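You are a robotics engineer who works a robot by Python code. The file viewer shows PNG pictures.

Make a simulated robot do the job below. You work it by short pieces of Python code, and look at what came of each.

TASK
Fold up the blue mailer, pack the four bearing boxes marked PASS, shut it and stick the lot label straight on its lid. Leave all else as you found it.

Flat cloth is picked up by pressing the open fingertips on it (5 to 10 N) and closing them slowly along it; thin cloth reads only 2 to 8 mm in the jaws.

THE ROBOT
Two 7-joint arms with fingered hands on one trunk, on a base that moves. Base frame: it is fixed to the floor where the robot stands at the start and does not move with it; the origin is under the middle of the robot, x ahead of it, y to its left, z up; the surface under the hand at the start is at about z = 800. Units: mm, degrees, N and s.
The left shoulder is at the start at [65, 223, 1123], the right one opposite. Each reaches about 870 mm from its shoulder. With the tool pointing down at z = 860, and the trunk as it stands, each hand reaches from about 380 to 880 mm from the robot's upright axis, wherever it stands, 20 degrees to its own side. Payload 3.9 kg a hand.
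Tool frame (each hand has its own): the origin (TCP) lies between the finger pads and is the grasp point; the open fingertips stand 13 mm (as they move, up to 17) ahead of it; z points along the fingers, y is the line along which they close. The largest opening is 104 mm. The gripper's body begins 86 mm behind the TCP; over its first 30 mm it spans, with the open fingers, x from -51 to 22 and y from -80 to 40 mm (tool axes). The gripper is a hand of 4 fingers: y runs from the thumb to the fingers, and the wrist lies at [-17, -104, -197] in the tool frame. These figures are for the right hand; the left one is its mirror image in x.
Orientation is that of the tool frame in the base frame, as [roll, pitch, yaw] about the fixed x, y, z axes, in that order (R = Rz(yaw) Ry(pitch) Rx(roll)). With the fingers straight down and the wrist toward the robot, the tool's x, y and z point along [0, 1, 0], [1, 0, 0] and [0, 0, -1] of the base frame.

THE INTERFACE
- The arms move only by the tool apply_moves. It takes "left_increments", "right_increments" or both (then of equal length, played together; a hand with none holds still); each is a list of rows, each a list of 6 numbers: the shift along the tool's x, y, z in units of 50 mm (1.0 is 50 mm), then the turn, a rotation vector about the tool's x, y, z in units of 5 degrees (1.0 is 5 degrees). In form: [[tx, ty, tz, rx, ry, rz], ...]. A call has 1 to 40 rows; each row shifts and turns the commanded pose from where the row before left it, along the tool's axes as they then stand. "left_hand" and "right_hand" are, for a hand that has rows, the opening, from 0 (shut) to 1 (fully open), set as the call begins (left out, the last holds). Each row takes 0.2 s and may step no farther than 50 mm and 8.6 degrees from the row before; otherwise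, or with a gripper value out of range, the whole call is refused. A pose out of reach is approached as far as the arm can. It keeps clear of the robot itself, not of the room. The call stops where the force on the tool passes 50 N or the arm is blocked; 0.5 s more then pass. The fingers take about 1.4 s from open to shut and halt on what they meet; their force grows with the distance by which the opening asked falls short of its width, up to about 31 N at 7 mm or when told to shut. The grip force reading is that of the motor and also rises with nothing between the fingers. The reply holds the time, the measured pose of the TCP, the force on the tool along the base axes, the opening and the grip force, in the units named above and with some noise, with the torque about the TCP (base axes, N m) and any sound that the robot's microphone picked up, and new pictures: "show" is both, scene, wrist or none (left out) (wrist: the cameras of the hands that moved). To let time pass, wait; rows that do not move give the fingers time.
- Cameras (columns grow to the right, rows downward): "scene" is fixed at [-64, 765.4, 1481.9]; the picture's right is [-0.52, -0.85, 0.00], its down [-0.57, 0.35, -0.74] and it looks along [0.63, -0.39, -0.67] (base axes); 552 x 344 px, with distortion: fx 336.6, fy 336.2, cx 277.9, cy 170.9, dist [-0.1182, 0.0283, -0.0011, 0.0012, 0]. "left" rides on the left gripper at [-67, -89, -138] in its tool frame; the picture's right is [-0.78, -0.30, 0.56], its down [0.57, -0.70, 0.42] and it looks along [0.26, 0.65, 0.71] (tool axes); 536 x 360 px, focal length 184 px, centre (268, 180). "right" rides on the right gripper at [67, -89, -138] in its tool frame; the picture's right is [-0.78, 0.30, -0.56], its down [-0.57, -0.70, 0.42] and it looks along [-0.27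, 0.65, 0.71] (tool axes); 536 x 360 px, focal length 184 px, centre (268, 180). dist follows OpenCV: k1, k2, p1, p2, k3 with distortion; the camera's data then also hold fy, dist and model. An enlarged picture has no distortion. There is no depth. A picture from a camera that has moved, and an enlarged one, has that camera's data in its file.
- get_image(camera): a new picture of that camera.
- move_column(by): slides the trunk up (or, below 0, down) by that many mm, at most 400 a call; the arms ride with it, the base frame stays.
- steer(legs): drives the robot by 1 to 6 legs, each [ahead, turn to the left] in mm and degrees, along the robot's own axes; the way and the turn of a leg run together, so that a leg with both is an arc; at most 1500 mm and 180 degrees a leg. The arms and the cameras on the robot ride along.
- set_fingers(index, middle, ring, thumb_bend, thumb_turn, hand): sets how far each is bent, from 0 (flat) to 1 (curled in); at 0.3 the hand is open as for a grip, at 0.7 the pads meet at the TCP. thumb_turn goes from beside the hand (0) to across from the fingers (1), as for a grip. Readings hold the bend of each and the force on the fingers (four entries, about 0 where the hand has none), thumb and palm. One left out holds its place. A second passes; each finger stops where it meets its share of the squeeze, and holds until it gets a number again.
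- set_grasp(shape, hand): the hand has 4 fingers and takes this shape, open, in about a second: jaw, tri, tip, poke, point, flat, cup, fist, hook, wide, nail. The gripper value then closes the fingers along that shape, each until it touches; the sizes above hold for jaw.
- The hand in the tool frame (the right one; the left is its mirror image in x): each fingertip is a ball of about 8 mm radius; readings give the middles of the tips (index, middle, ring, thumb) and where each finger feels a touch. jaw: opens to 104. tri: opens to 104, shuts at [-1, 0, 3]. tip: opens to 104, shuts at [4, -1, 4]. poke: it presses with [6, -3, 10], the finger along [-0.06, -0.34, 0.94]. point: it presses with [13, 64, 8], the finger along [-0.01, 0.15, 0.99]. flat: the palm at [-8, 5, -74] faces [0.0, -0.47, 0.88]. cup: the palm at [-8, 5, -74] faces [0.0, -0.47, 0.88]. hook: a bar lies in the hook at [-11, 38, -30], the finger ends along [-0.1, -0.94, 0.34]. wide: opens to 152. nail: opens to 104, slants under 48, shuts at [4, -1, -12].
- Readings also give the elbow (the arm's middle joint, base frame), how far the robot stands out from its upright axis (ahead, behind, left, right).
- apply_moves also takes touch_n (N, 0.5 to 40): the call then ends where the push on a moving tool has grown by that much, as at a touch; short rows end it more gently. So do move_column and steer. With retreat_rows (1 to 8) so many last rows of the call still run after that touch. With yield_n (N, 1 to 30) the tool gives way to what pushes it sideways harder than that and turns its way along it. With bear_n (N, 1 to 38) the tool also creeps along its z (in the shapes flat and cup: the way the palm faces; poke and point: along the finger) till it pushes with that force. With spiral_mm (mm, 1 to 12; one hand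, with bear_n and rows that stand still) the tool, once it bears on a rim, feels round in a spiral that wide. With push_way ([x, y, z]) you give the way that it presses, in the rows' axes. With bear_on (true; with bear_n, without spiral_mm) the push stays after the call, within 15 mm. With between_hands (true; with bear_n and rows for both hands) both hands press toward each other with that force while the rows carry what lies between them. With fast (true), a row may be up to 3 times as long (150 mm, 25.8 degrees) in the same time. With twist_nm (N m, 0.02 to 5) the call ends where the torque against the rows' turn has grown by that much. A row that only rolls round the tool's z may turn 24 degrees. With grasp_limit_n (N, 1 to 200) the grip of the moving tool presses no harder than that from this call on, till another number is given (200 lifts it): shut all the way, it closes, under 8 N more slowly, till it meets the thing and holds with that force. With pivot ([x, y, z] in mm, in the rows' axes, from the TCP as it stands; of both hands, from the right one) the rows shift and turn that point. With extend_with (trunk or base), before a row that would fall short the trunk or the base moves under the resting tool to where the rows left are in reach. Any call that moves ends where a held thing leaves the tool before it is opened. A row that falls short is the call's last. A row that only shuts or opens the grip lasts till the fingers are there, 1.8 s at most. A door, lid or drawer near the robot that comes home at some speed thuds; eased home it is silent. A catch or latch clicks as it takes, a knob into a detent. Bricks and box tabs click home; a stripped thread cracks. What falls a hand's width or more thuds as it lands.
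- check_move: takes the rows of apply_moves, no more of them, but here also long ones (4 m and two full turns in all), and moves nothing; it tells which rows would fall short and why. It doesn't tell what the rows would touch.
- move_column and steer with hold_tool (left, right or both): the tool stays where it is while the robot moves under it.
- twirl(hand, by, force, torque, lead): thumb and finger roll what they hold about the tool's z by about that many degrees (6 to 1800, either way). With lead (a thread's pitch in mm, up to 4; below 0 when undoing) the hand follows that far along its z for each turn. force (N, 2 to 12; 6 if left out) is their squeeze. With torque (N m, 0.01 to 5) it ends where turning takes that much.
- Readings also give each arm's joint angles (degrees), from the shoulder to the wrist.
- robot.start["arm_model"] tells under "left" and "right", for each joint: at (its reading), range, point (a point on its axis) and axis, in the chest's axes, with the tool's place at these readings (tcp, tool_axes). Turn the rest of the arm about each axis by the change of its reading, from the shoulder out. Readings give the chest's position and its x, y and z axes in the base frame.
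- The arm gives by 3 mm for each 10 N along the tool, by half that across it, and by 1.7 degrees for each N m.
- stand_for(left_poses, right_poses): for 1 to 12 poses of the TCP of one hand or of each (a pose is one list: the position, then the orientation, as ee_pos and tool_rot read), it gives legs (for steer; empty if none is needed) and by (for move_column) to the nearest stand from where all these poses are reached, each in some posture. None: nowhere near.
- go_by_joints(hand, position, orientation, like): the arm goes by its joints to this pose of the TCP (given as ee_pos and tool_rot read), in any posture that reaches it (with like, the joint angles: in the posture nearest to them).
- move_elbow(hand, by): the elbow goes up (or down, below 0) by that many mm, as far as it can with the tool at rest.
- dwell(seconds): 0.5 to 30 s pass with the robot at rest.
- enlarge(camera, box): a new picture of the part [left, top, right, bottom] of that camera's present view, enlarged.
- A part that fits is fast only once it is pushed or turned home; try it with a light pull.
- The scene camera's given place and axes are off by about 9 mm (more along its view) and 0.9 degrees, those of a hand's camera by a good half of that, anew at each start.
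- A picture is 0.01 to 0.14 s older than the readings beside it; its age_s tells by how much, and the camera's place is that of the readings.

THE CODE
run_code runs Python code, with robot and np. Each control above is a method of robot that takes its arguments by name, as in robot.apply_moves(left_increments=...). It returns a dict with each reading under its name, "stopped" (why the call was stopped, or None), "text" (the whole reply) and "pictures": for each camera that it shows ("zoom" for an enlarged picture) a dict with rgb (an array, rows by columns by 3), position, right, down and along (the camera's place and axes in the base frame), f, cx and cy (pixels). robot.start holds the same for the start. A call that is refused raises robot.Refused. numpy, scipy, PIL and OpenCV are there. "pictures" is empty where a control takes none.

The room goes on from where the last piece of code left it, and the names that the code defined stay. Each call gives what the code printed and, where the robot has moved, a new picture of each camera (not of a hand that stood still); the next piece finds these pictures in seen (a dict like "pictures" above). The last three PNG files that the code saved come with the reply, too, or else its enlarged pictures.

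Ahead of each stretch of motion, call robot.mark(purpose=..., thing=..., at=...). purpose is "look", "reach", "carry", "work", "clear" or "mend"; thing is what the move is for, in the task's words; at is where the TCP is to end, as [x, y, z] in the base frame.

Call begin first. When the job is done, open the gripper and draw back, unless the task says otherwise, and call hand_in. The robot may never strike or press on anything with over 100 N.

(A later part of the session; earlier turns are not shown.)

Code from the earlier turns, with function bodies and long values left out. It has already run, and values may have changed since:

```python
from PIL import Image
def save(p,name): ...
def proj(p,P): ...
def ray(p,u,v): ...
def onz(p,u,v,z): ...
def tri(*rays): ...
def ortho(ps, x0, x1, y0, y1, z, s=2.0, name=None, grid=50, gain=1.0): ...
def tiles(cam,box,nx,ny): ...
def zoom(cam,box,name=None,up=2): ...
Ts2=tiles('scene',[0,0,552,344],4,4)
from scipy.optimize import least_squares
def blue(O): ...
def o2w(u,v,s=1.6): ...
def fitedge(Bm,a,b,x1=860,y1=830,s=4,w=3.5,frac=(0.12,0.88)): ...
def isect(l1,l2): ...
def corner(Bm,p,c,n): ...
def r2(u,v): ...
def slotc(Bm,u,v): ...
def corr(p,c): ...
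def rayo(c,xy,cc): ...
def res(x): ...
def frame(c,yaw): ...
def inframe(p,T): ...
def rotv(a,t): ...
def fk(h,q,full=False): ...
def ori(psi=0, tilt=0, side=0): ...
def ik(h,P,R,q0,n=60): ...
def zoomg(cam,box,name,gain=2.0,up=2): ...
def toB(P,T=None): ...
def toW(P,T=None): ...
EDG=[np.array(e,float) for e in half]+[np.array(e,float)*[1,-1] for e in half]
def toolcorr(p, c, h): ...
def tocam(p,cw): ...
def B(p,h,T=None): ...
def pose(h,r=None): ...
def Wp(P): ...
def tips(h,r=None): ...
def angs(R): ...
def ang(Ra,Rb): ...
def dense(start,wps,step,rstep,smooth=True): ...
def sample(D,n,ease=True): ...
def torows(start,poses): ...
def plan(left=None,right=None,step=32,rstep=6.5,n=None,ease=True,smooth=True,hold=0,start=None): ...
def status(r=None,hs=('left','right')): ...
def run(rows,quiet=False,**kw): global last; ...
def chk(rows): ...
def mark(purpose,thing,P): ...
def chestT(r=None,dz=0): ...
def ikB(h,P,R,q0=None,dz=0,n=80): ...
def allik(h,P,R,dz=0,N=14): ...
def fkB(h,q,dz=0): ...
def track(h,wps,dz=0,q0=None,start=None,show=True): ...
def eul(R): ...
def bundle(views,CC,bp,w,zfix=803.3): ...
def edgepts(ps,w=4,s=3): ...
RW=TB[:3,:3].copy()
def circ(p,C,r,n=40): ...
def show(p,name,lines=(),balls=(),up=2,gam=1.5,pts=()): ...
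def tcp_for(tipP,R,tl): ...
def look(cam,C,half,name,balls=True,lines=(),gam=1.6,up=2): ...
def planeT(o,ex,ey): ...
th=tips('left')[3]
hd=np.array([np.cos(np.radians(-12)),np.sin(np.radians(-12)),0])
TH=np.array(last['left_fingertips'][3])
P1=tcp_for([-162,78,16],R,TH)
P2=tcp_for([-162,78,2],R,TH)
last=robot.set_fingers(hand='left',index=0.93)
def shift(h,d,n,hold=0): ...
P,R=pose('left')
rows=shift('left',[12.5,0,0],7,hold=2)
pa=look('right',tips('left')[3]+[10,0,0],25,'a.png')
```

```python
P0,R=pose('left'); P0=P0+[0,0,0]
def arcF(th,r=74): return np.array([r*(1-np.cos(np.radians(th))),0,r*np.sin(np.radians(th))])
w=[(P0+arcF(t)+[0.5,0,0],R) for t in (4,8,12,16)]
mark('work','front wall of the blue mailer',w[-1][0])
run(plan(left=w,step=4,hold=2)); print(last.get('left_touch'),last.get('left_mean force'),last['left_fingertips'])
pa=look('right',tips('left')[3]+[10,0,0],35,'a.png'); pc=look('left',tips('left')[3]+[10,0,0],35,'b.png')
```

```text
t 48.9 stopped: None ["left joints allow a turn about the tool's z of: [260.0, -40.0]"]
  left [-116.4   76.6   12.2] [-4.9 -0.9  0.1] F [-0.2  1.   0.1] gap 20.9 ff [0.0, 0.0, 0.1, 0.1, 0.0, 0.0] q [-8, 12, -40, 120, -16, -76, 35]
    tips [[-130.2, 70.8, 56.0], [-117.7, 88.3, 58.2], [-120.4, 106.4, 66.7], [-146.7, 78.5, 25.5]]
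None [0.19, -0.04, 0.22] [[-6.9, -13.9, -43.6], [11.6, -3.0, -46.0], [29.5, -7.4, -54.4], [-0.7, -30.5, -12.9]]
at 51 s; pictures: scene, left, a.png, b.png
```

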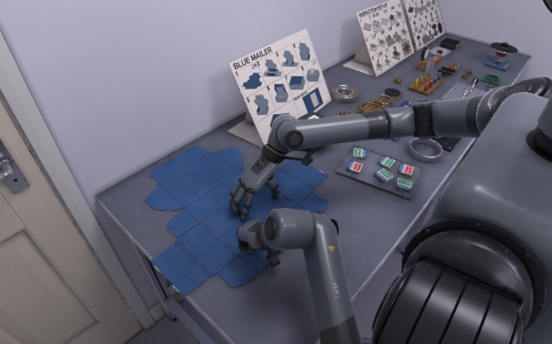

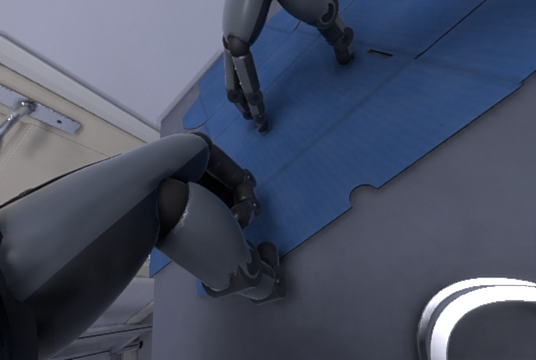

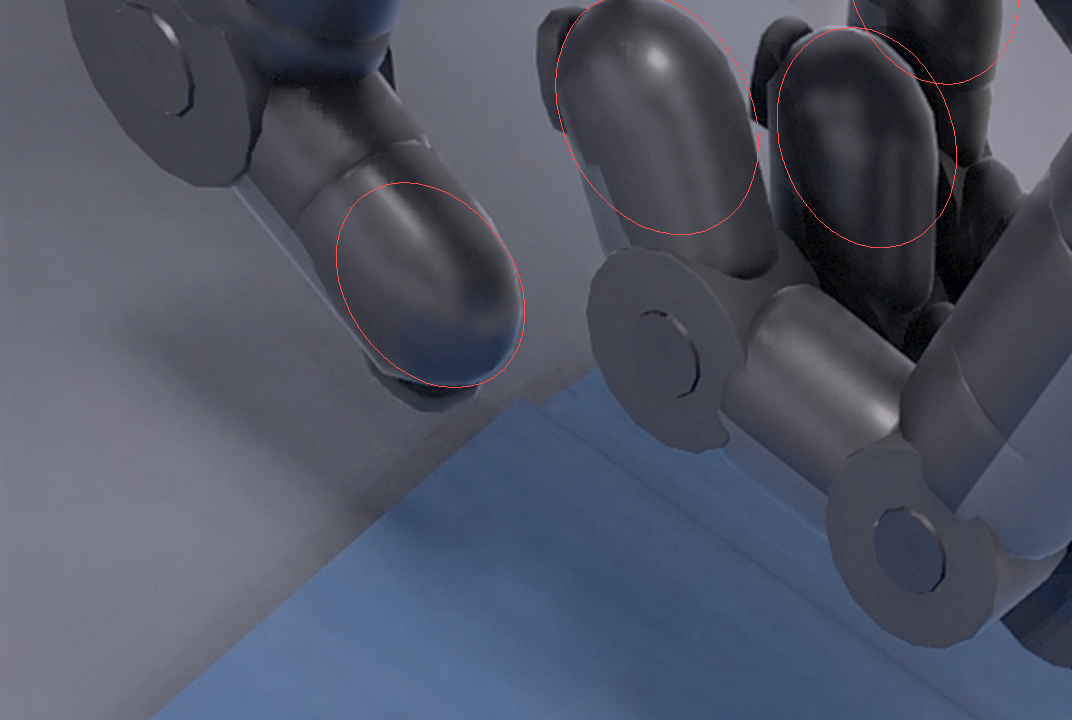

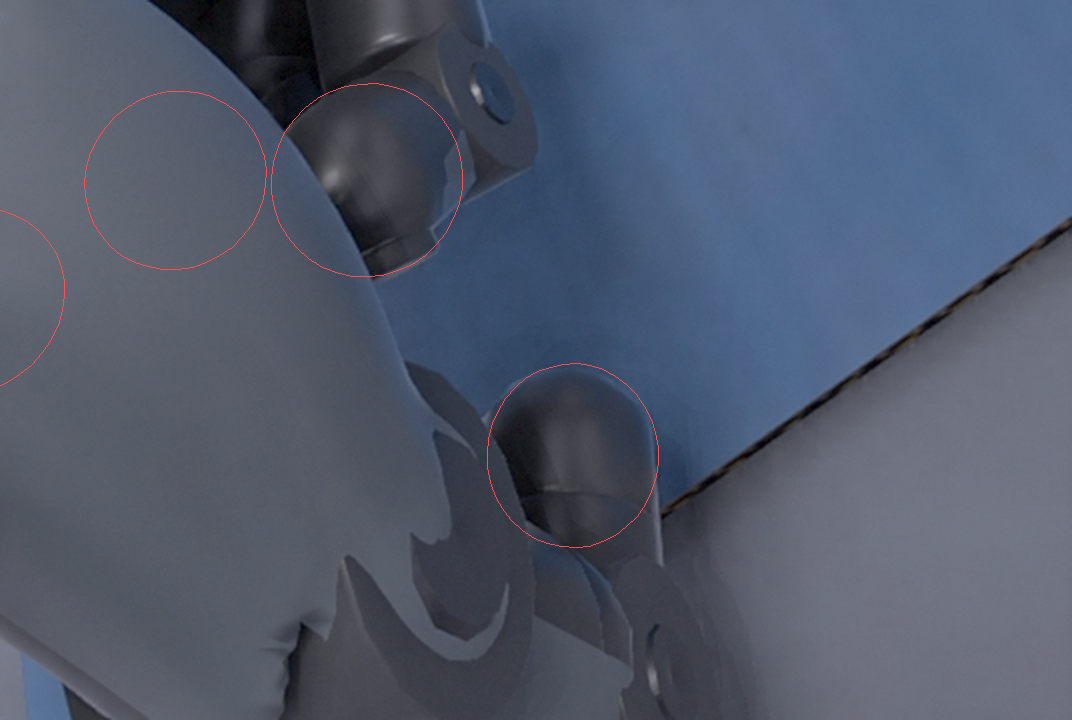

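```python
SC=1.005
def hinge(p,a,deg):
    R=rotv(a,np.radians(deg));p=np.array([p[0],p[1],-0.75]);T=np.eye(4);T[:3,:3]=R;T[:3,3]=p-R@p;return T
ST=dict(x=0,y=0,yaw=0,F=0,Bk=0,Lid=0,Tk=0,**{k+s:0 for k in('eF','eB','O','S','I','D') for s in'LR'})
def frames(st):
    T0=frame([st['x'],st['y'],0],st['yaw'])@np.diag([SC,SC,SC,1]);T={'base':T0}
    T['F']=T0@hinge((-73,0),[0,1,0],st['F']);T['Bk']=T0@hinge((73,0),[0,-1,0],st['Bk']);T['Lid']=T['Bk']@hinge((146.5,0),[0,-1,0],st['Lid']);T['Tk']=T['Lid']@hinge((287.5,0),[0,-1,0],st['Tk'])
    for s,g in(('L',1),('R',-1)):
        ax=[g,0,0]
        T['eF'+s]=T['F']@hinge((0,112*g),ax,st['eF'+s]);T['eB'+s]=T['Bk']@hinge((0,112*g),ax,st['eB'+s]);T['D'+s]=T['Lid']@hinge((0,103.5*g),ax,st['D'+s])
        T['O'+s]=T0@hinge((0,115*g),ax,st['O'+s]);T['S'+s]=T['O'+s]@hinge((0,189.5*g),ax,st['S'+s]);T['I'+s]=T['S'+s]@hinge((0,196*g),ax,st['I'+s])
    return T
ear=[(76,112),(76,177),(80,181.2),(129.5,181.2),(142,157),(145,112)]
POL={'base':[(-73,-115),(-73,115),(73,115),(73,-115)],'F':[(-73,-112),(-73,112),(-147,112),(-147,11),(-140,8),(-136.5,0),(-140,-8),(-147,-11),(-147,-112)],'Bk':[(73,-112),(73,112),(146.5,112),(146.5,-112)],
 'Lid':[(146.5,-103.5),(146.5,103.5),(287.5,103.5),(287.5,-103.5)],'Tk':[(287.5,-98.8),(287.5,98.8),(334,98.8),(349,93),(355,78),(355,-78),(349,-93),(334,-98.8)]}
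for s,g in(('L',1),('R',-1)):
    m=lambda L:[(a,b*g) for a,b in L]
    POL['eB'+s]=m(ear);POL['eF'+s]=m([(-a,b) for a,b in ear]);POL['O'+s]=m([(-74.5,115),(-74.5,189.5),(74.5,189.5),(74.5,115)]);POL['S'+s]=m([(-70.5,189.5),(-70.5,196),(70.5,196),(70.5,189.5)])
    POL['I'+s]=m([(-70.5,196),(-67.5,268),(-52,268),(-51,271),(-26,271),(-25,268),(25,268),(26,271),(51,271),(52,268),(67.5,268),(70.5,196)])
    POL['D'+s]=m([(148.5,103.5),(150,114),(154,124),(162,135),(174,147),(190,159),(207,169),(258,169),(281,103.5)])
def pt(st,k,x,y,z=0): return (frames(st)[k]@np.array([x,y,z,1.]))[:3]
def polys(st,keys=None):
    T=frames(st);out=[]
    for k in (keys or POL):
        Q=np.array(POL[k]+POL[k][:1],float);out.append((np.c_[Q,np.zeros(len(Q)),np.ones(len(Q))]@T[k].T)[:,:3])
    return out
def view(cam,C,half,name,st=None,keys=None,balls=False,gam=1.5,up=2):
    return look(cam,np.asarray(C,float),half,name,balls=balls,lines=polys(st or ST,keys),gam=gam,up=up)
def fan(k,vals,keys,st=None):
    return [L for v in vals for L in polys({**(st or ST),k:v},keys)]
look('scene',np.array([-110,150,0.]),50,'a.png',balls=False,lines=fan('F',[0,5,10],['eFL','OL']))
look('left',np.array([-130,-20,0.]),50,'b.png',balls=False,lines=fan('F',[0,5,10],['F']))
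look('right',np.array([-110,-20,0.]),90,'c.png',balls=False,lines=fan('F',[0,5,10],['F']));
```

```text
at 55 s; pictures: a.png, b.png, c.png
```

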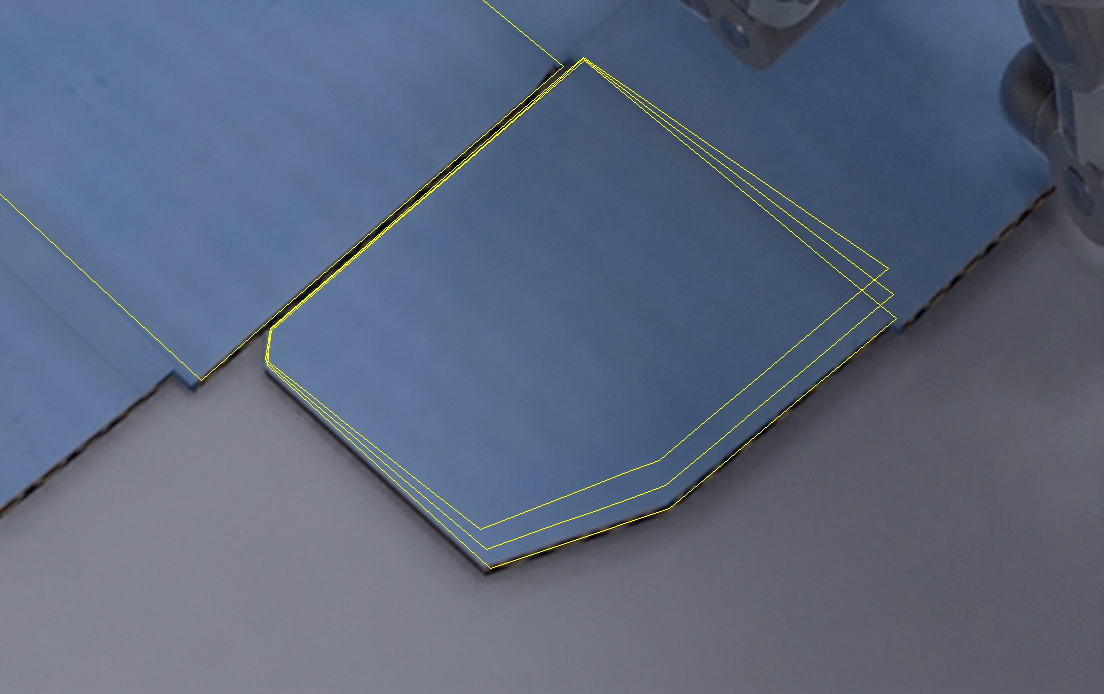

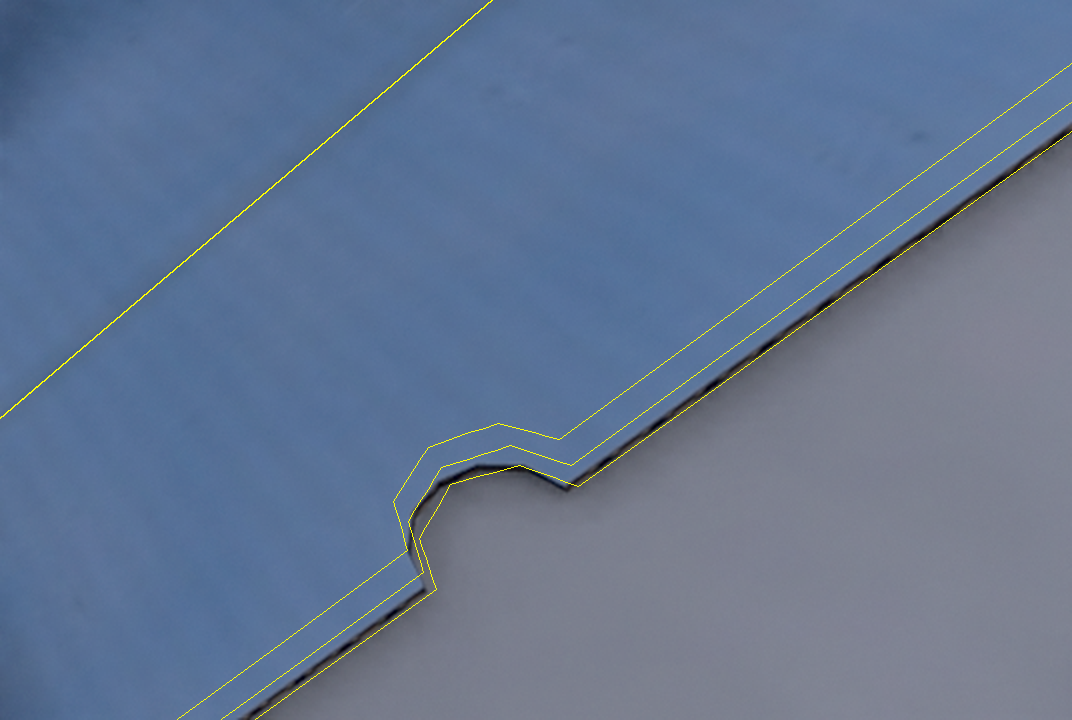

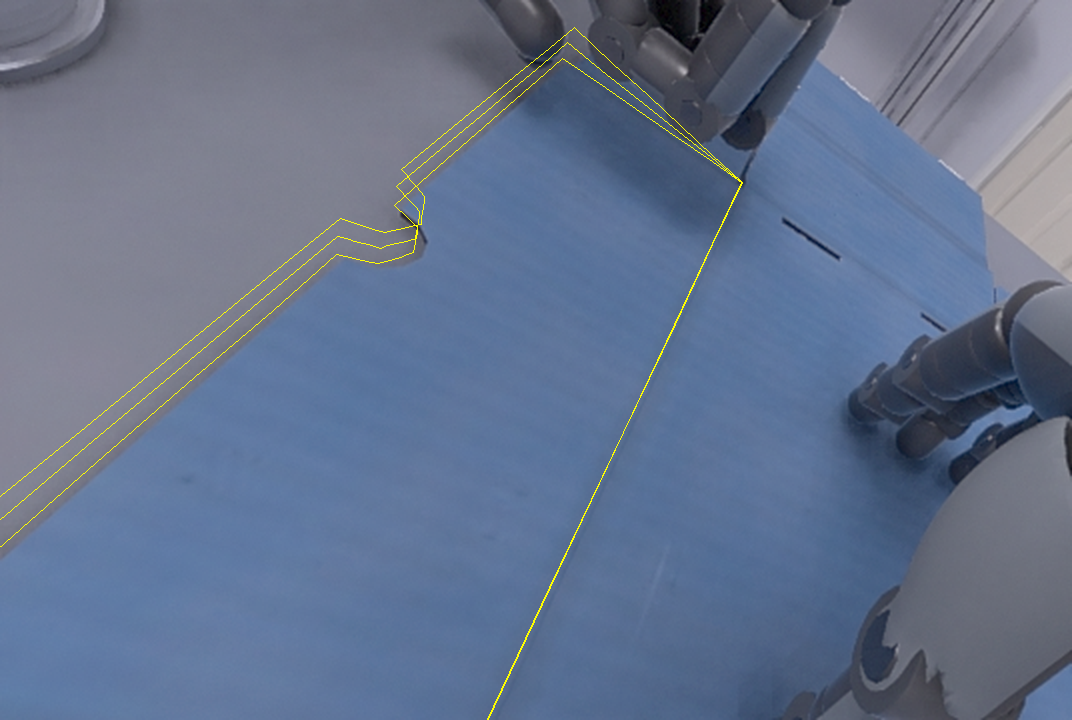

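```python
R=ori(-3,-2); TH=np.array([-0.9,-29.9,-13.0])
P1=tcp_for([-157,78,14],R,TH); P2=tcp_for([-157,78,6.6],R,TH)
mark('mend','front wall of the blue mailer',P2+[12,0,0])
run(plan(left=[(P1,R),(P2,R)],step=6),quiet=True)
def st2(h='left'):
    P,R=pose(h); t=last.get(h+'_touch'); mf=last.get(h+'_mean force')
    print('  touch',[None if q is None else np.round(P+R@np.array(q),1).tolist() for q in t] if t else None,'meanF',None if mf is None else np.round(RW.T@np.array(mf),2),'tipsT',last[h+'_fingertips'],last[h+'_bend'])
run({'left_increments':[[0.]*6]*3},bear_n=2.0); st2()
run(shift('left',[11,0,0],7,hold=3),bear_n=2.0); st2()
pa=look('right',tips('left')[3]+[5,0,-5],18,'a.png',balls=False,gam=2); pc=look('left',tips('left')[3]+[10,0,0],25,'b.png')
```

```text
t 58.6 stopped: None ["left joints allow a turn about the tool's z of: [260.0, -40.0]"]
  left [-128.2   76.6   -9. ] [-3.2 -2.3 -0. ] F [-0.5  1.2  0.3] gap 21.0 ff [0.0, 0.1, 0.0, 0.0, 1.5, 0.0] q [-10, 12, -41, 118, -18, -75, 37]
    tips [[-140.7, 70.4, 35.1], [-128.7, 88.3, 37.0], [-131.7, 106.4, 45.6], [-158.2, 77.6, 5.1]]
  touch [None, None, None, [-154.5, 71.2, -2.6]] meanF [ 0.   -0.15  0.32] tipsT [[-6.9, -13.9, -43.6], [11.6, -3.0, -46.0], [29.5, -7.4, -54.4], [-0.7, -30.5, -12.9]] [0.93, 0.93, 0.95, 0.41, 1.0]
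t 61.3 stopped: None ["left joints allow a turn about the tool's z of: [260.0, -40.0]"]
  left [-119.7   77.1   -7. ] [-3.1 -2.4  0. ] F [-6.3  1.1  2. ] gap 22.2 ff [0.0, 0.0, 0.1, 0.0, 7.8, 0.0] q [-8, 11, -40, 117, -17, -75, 36]
    tips [[-132.2, 70.9, 37.1], [-120.2, 88.8, 39.1], [-123.2, 106.9, 47.6], [-151.3, 77.7, 7.1]]
  touch [None, None, None, [-146.3, 78.8, -1.7]] meanF [-5.75 -0.05  2.47] tipsT [[-6.9, -13.9, -43.6], [11.6, -3.0, -46.0], [29.5, -7.4, -54.4], [-1.2, -32.1, -12.8]] [0.93, 0.93, 0.95, 0.4, 1.0]
at 63 s; pictures: scene, left, a.png, b.png
```

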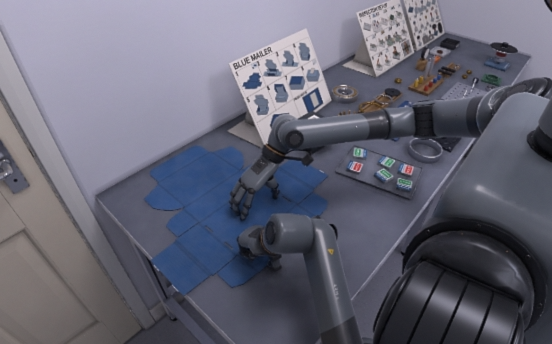

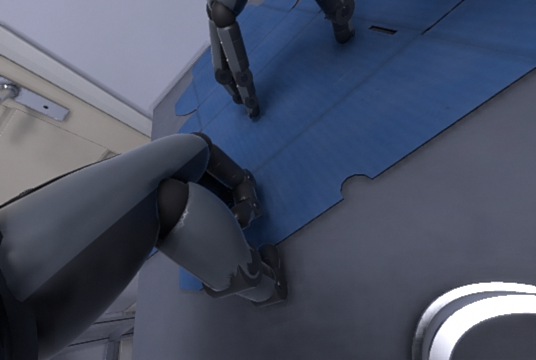

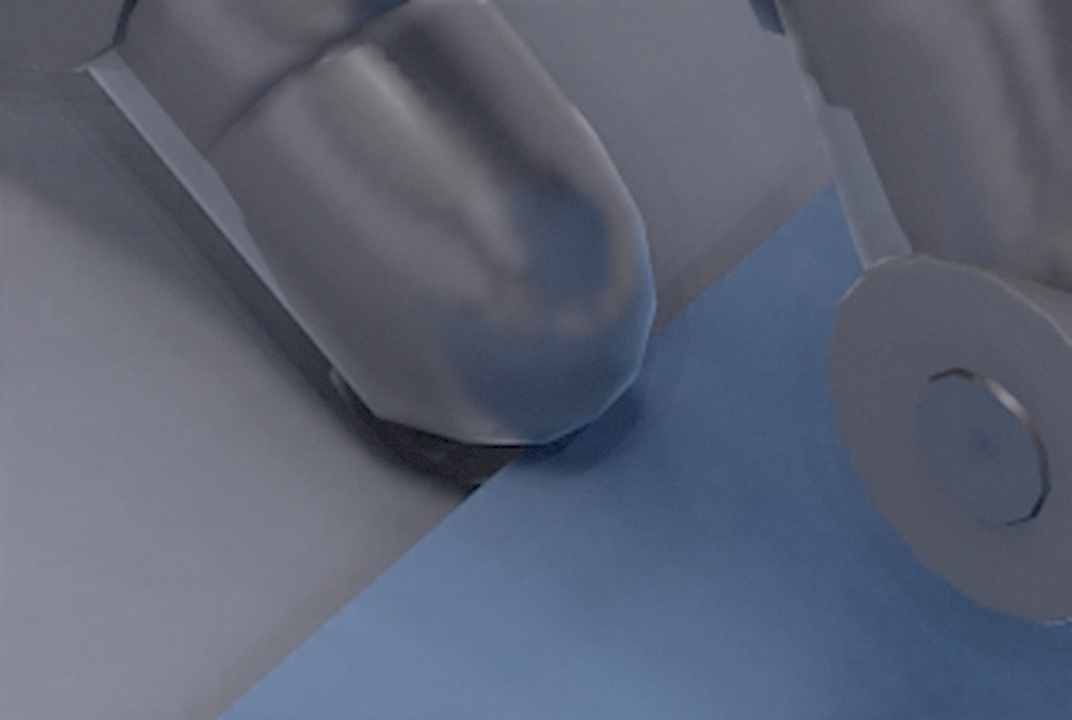

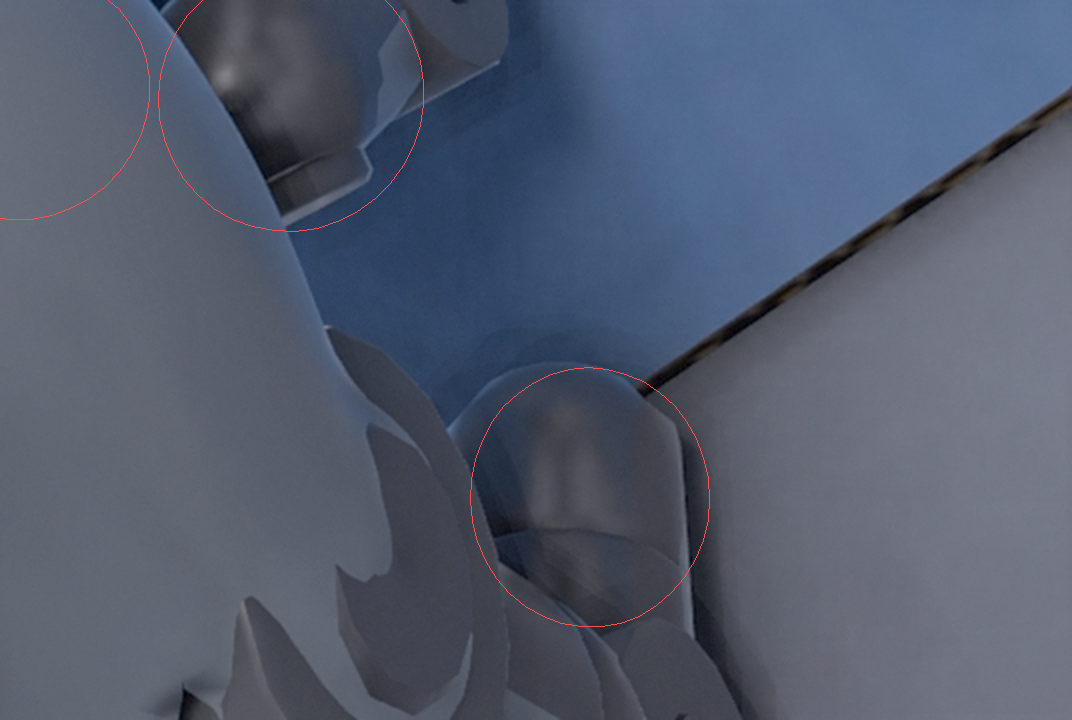

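```python
P0,R=pose('left'); mark('work','front wall of the blue mailer',P0+[0.5,0,6])
run(shift('left',[0.4,0,6],4,hold=3)); st2()
pa=look('right',tips('left')[3]+[5,0,-5],18,'a.png',balls=False,gam=2)
look('scene',np.array([-110,150,0.]),50,'b.png',balls=False,lines=fan('F',[0,5],['eFL','OL']));
```

```text
t 65.4 stopped: None ["left joints allow a turn about the tool's z of: [260.0, -40.0]"]
  left [-117.5   77.    -4.4] [-3.3 -2.3  0.1] F [-3.7  0.  -0.8] gap 22.2 ff [0.0, 0.1, 0.0, 0.0, 3.7, 0.0] q [-7, 13, -40, 118, -16, -76, 38]
    tips [[-130.0, 70.8, 39.7], [-117.9, 88.6, 41.7], [-121.0, 106.7, 50.3], [-149.1, 78.2, 8.3]]
  touch [None, None, None, [-142.8, 82.3, 1.9]] meanF [-3.82 -0.03 -1.  ] tipsT [[-6.9, -13.9, -43.6], [11.6, -3.0, -46.0], [29.5, -7.4, -54.4], [-0.6, -32.1, -11.5]] [0.93, 0.93, 0.95, 0.4, 1.0]
at 67 s; pictures: scene, left, a.png, b.png
```

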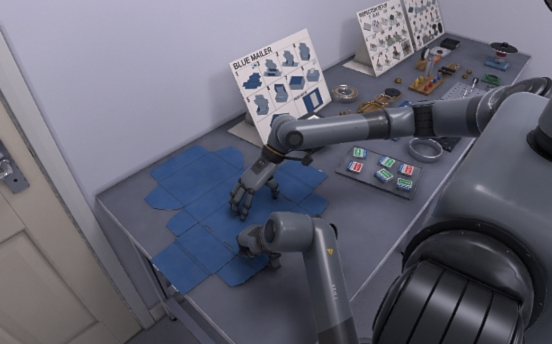

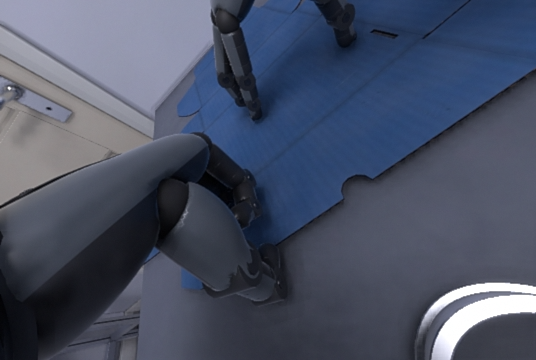

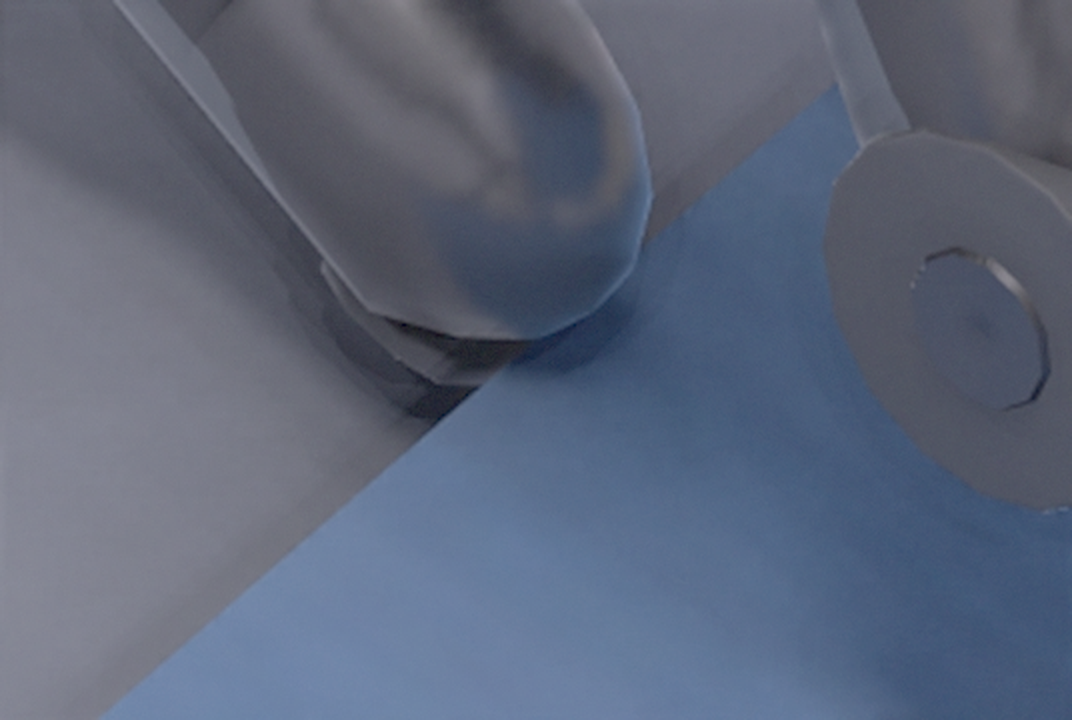

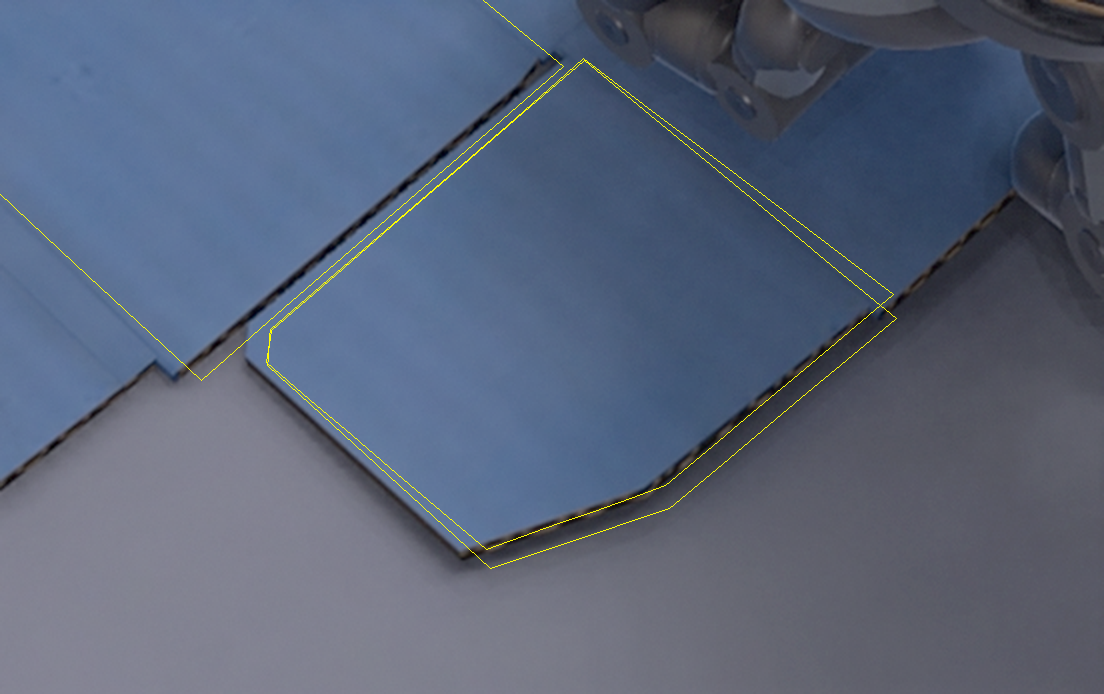

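```python
P0,R=pose('left'); w=[(P0+arcF(t)-arcF(2.5)+[e,0,0],R) for t,e in ((5,0.8),(8,1.4),(12,2.0))]
mark('work','front wall of the blue mailer',w[-1][0])
run(plan(left=w,step=3,hold=3)); st2(); status(hs=['right'])
pa=look('right',tips('left')[3]+[5,0,-5],22,'a.png',balls=False,gam=2)
look('scene',np.array([-110,150,0.]),50,'b.png',balls=False,lines=fan('F',[0,5,10,15],['eFL','OL']));
```

```text
t 69.5 stopped: None ["left joints allow a turn about the tool's z of: [260.0, -40.0]"]
  left [-113.7   76.4   10.8] [-3.2 -2.3 -0. ] F [ 0.3  0.  -0.1] gap 20.8 ff [0.0, 0.1, 0.0, 0.1, 0.1, 0.0] q [-6, 12, -40, 119, -15, -78, 37]
    tips [[-126.2, 70.2, 54.9], [-114.2, 88.0, 56.8], [-117.2, 106.2, 65.4], [-143.5, 77.5, 24.6]]
  touch None meanF [ 0.11  0.18 -0.28] tipsT [[-6.9, -13.9, -43.6], [11.6, -3.0, -46.0], [29.5, -7.4, -54.4], [-0.6, -30.4, -12.6]] [0.93, 0.93, 0.95, 0.41, 1.0]
t 69.5 stopped: None ["left joints allow a turn about the tool's z of: [260.0, -40.0]"]
  right [ -0.1 -33.6  10.5] [79.7  1.5 -0.2] F [-0.3 -1.  10.5] gap 93.6 ff [0.0, 4.0, 0.0, 0.1, 6.6, 0.0] q [41, 40, -53, 93, 77, -55, -35]
    tips [[-0.9, 26.7, 9.1], [21.3, 23.4, 8.3], [45.2, 19.5, 12.2], [-11.7, -89.7, 7.6]]
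at 71 s; pictures: scene, left, a.png, b.png
```

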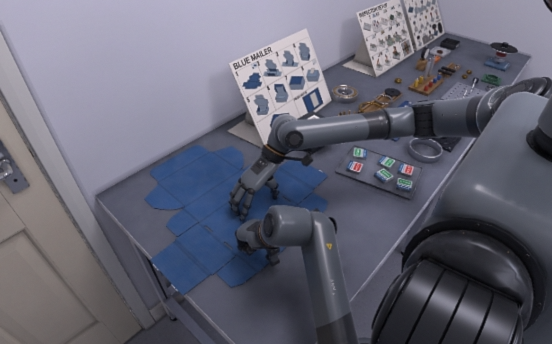

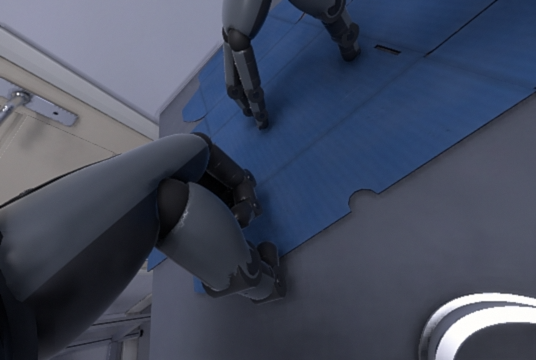

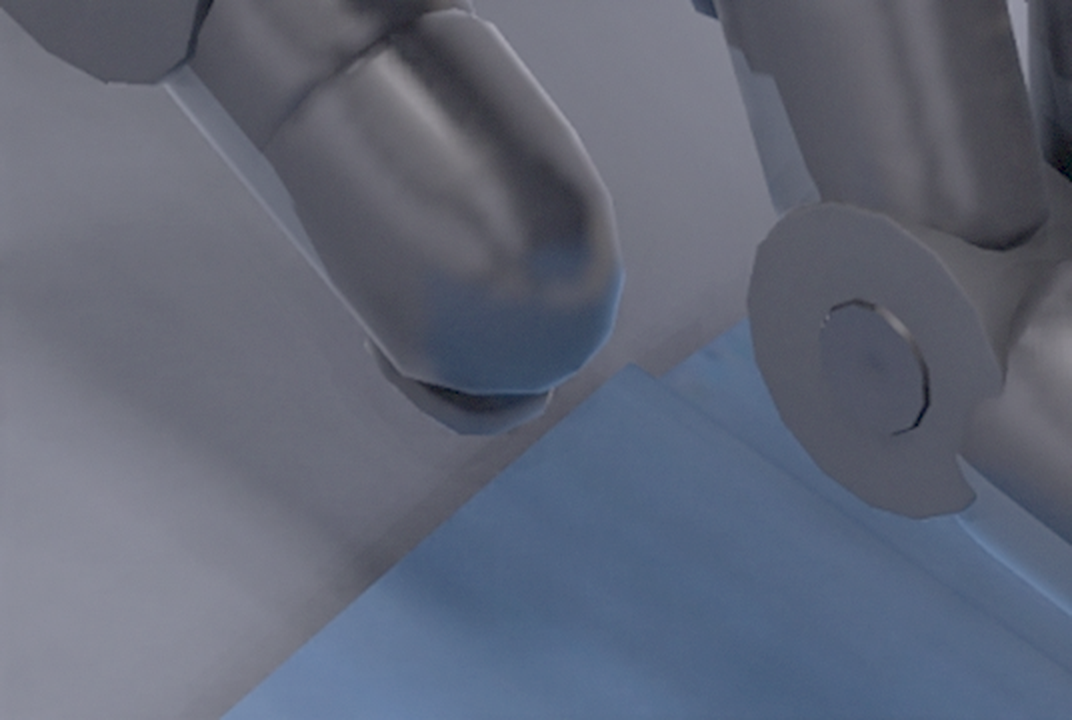

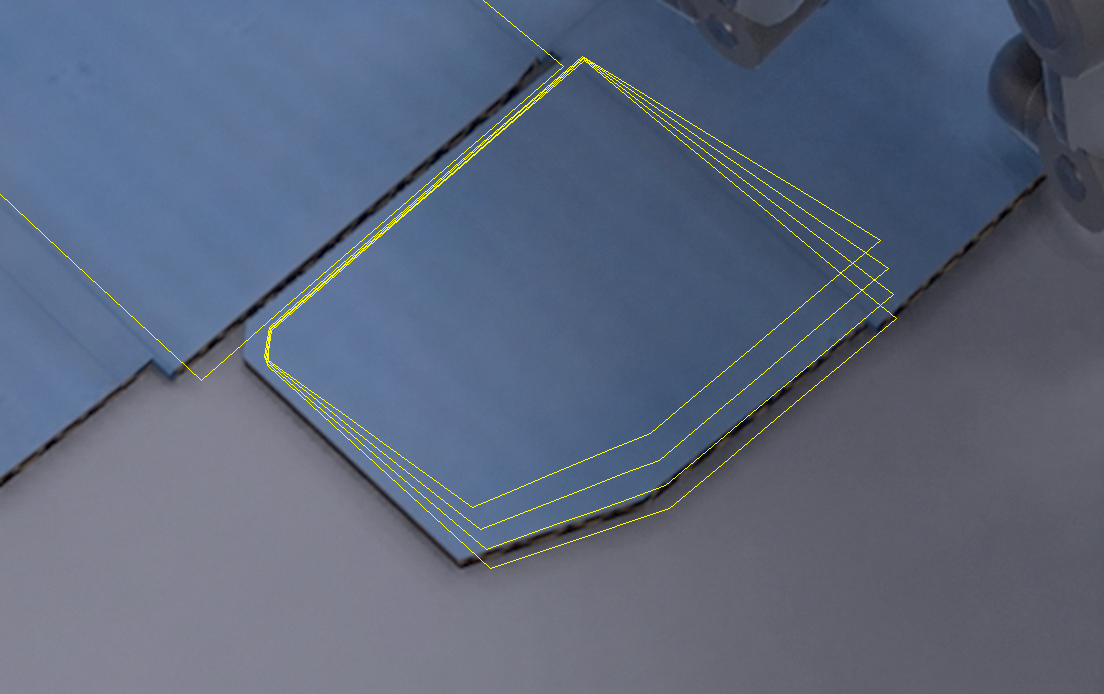

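```python
def fitflat(ps,st,sel=None,ws=(8,3)):
    st=dict(st)
    A=np.array([e[0] for e in EDG]);Dn=np.array([(e[1]-e[0])/np.linalg.norm(e[1]-e[0]) for e in EDG]);N=np.c_[-Dn[:,1],Dn[:,0]]
    for w in ws:
        Tk=frame([st['x'],st['y'],0],st['yaw']);q=[inframe(p,Tk) for p in ps]
        for p in q: p['position']=p['position']/SC
        E,O=edgepts(q,w);ei=E[:,0].astype(int);m=np.ones(len(E),bool) if sel is None else np.isin(ei,sel);ei=ei[m];P=E[m,1:]
        def f(x):
            c,s=np.cos(np.radians(x[2])),np.sin(np.radians(x[2]));Q=(P-x[:2])@np.array([[c,-s],[s,c]]);return ((Q-A[ei])*N[ei]).sum(1)
        s=least_squares(f,np.zeros(3),loss='cauchy',f_scale=0.5);d=Tk[:2,:2]@s.x[:2]
        st['x']+=d[0];st['y']+=d[1];st['yaw']+=s.x[2]
    print('blank',np.round([st['x'],st['y'],st['yaw']],2),len(ei),np.round(np.median(np.abs(f(s.x))),2)); return st
Tn=[B(p,'scene') for p in tiles('scene',[135,135,335,305],3,4)]
ST=fitflat(Tn,ST)
ortho([B(p,'scene') for p in Ts2],-300,400,200,320,-1.6,2,'a.png',grid=20,gain=1.5)
im=Image.open('a.png').rotate(90,expand=True); im.save('a.png')
Pr,Rr=pose('right')
TH=np.array([-0.7,-30.2,-12.8]); R=ori(-25,35)
wl=[(tcp_for([-165,170,55],ori(-15,15),TH),ori(-15,15)),(tcp_for([-178,290,30],R,TH),R)]
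rows=plan(left=wl,right=[(Pr+[0,170,0],Rr)],step=14); print(len(rows['left_increments'])); chk(rows)
q=track('left',wl); q=track('left',[(tcp_for([-175,285,-14],R,TH),R),(tcp_for([-133,277,-14],R,TH),R)],q0=q)
q=track('left',[(tcp_for([-82,265,60],ori(-20,20),TH),ori(-20,20)),(tcp_for([-50,265,56],ori(-20,10),TH),ori(-20,10))],q0=q)
q=track('left',[(tcp_for([195,325,-14],ori(-45,35),TH),ori(-45,35))],q0=q)
q=track('right',[(Pr+[0,170,0],Rr)])
```

```text
blank [ 1.86  0.45 -0.75] 357 0.29
17
every row is in reach
left fingertips at the last pose, as now bent (base frame): [[224.0, 743.0, 866.0], [234.0, 760.0, 874.0], [228.0, 779.0, 879.0], [228.0, 748.0, 831.0]]
right fingertips at the last pose, as now bent (base frame): [[426.0, 712.0, 806.0], [449.0, 716.0, 805.0], [473.0, 719.0, 809.0], [453.0, 599.0, 805.0]]
left end q [-41, 50, -12, 122, -5, 6, 36] worst margin 8 err 0.0 elbow [-641.  429.  261.]
left end q [-28, 45, -19, 110, -6, 6, 35] worst margin 28 err 0.0 elbow [-596.  418.  217.]
left end q [11, 73, -44, 118, 23, -32, 48] worst margin 22 err 0.0 elbow [-430.  495.  315.]
left end q [57, 26, -141, 9, 75, 61, 57] worst margin 6 err 95.2 elbow [-242.  301.  258.]
right end q [52, 16, -62, 76, 67, -51, -22] worst margin 39 err 0.0 elbow [-235. -236.  250.]
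at 79 s; pictures: scene, a.png
```

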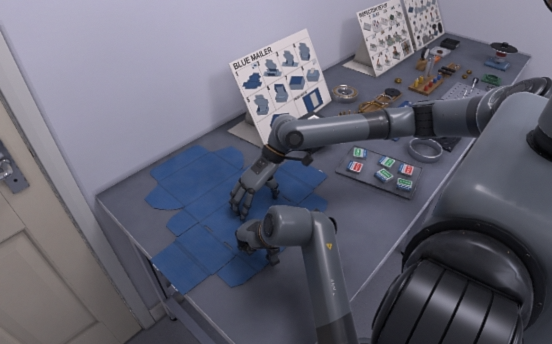

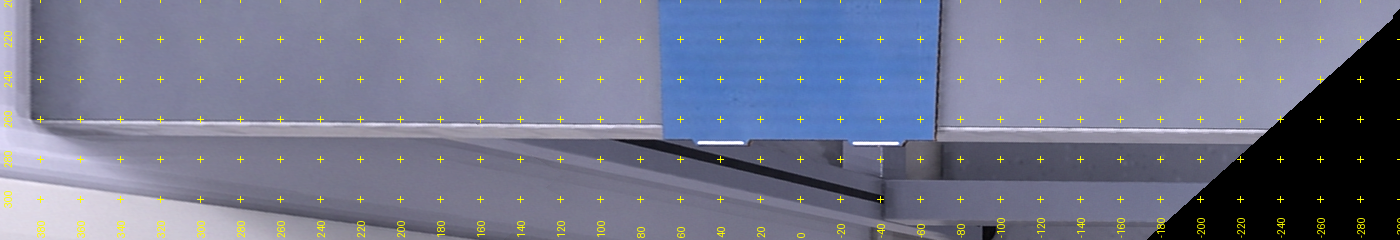

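```python
R=ori(-25,35)
wl=[(tcp_for([-175,170,55],ori(-15,15),TH),ori(-15,15)),(tcp_for([-215,292,25],R,TH),R)]
rows=plan(left=wl); chk(rows)
mark('reach','front wall of the blue mailer',wl[-1][0]); run(rows)
Pr,Rr=pose('right'); tgt=Pr+[-36,171,0]
mark('carry','blue mailer (slide it over the table edge)',tgt)
run(plan(right=[(tgt,Rr)],step=14,hold=2),bear_n=10,bear_on=True); st2('right')
ST.update(x=ST['x']-36,y=ST['y']+171)
Tn=[B(p,'scene') for p in tiles('scene',[60,150,310,344],3,3)]
ST=fitflat(Tn,ST,ws=(12,6,3))
view('scene',[0,200,0],260,'a.png');
```

```text
every row is in reach
left fingertips at the last pose, as now bent (base frame): [[188.0, 733.0, 861.0], [198.0, 750.0, 869.0], [192.0, 770.0, 873.0], [193.0, 738.0, 826.0]]
t 83.3 stopped: None ["left joints allow a turn about the tool's z of: [250.0, -50.0]"]
  left [-186.1  280.5   30.2] [-24.6  35.2   0. ] F [-0.4 -0.5  0.8] gap 20.8 ff [0.0, 0.1, 0.1, 0.0, 0.1, 0.1] q [-48, 49, -11, 126, 7, 9, 22]
    tips [[-222.2, 289.4, 57.8], [-207.6, 303.1, 66.0], [-207.8, 322.9, 70.4], [-215.6, 293.3, 22.9]]
t 87.1 stopped: None ["right joints allow a turn about the tool's z of: [90.0, -60.0]"]
  right [-37.  136.5   9.3] [79.9  1.4 -0.2] F [ 1.1 -3.   9.1] gap 92.5 ff [0.1, 4.6, 0.0, 0.0, 5.0, 0.0] q [47, 19, -62, 86, 60, -53, -16]
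    tips [[-38.0, 196.8, 7.8], [-14.9, 193.5, 7.9], [8.0, 189.8, 10.9], [-47.2, 79.6, 6.5]]
  touch [None, [-16.2, 197.3, -1.3], None, [-52.5, 73.1, -0.5]] meanF [ 0.41 -3.96  9.29] tipsT [[11.6, 59.1, 2.9], [-11.8, 59.9, 2.9], [-35.0, 60.4, 0.0], [0.0, -57.9, 1.4]] [0.3, 0.3, 0.3, 0.4, 0.98]
blank [-36.77 163.53  -0.14] 14 0.06
at 92 s; pictures: scene, right, left, a.png
```

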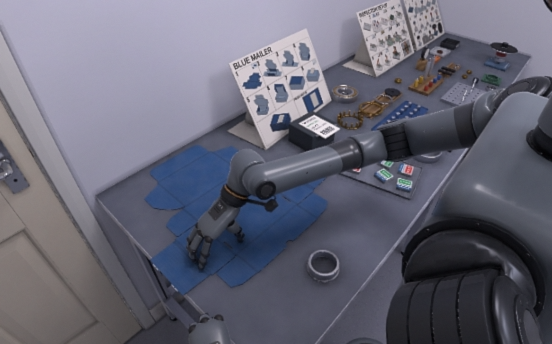

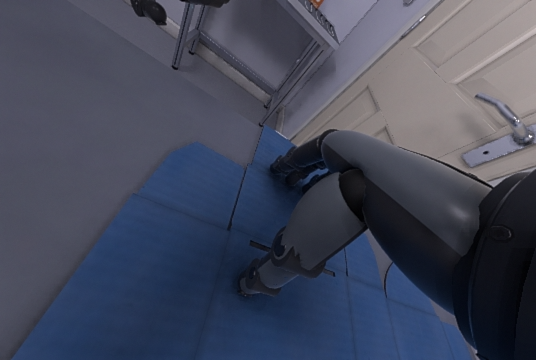

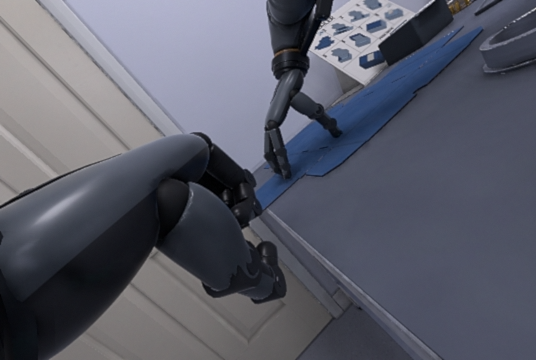

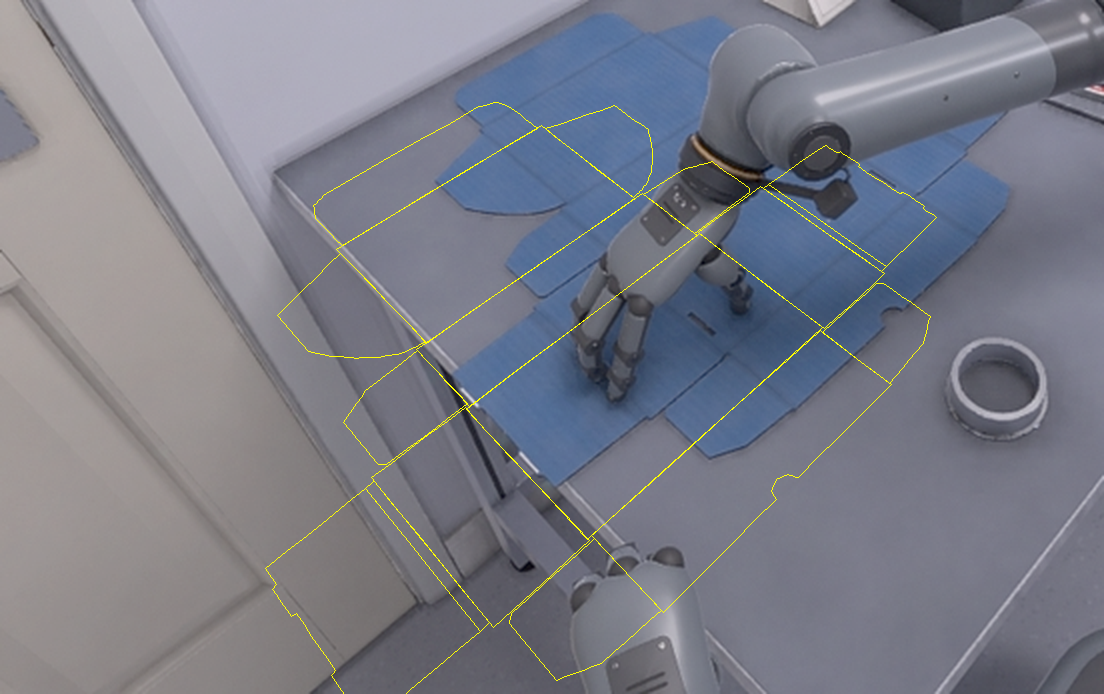

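```python
ST.update(x=1.86,y=0.45,yaw=-0.75)
Pr,Rr=pose('right'); R=ori(84,0)
mark('mend','blue mailer (hold its floor with the pads)',[4,-16,8])
run(plan(right=[(Pr+[3,-15,28],Rr),([4,-16,32],R)],step=28),quiet=True)
last=robot.set_grasp(shape='wide',hand='right'); status(hs=['right']); print(last['right_fingertips'],last['right_bend'])
look('left',np.array([0,-16,30.]),90,'a.png'); look('scene',np.array([0,-16,30.]),90,'b.png');
```

```text
t 95.6 stopped: None []
  right [  3.9 -16.4  27. ] [83.9  0.1  0.3] F [-0.8  0.5 -0.2] gap 142.1 ff [0.1, 0.0, 0.0, 0.1, 0.1, 0.0] q [44, 36, -52, 91, 78, -60, -37]
    tips [[-2.3, 66.6, 39.2], [23.9, 64.4, 39.3], [49.6, 60.6, 41.9], [-4.8, -98.6, 39.8]]
[[15.1, 81.9, -12.0], [-11.2, 82.5, -12.2], [-37.1, 81.5, -15.0], [-0.1, -82.6, -13.0]] [0.14, 0.16, 0.14, 0.0, 0.96]
at 96 s; pictures: scene, right, a.png, b.png
```

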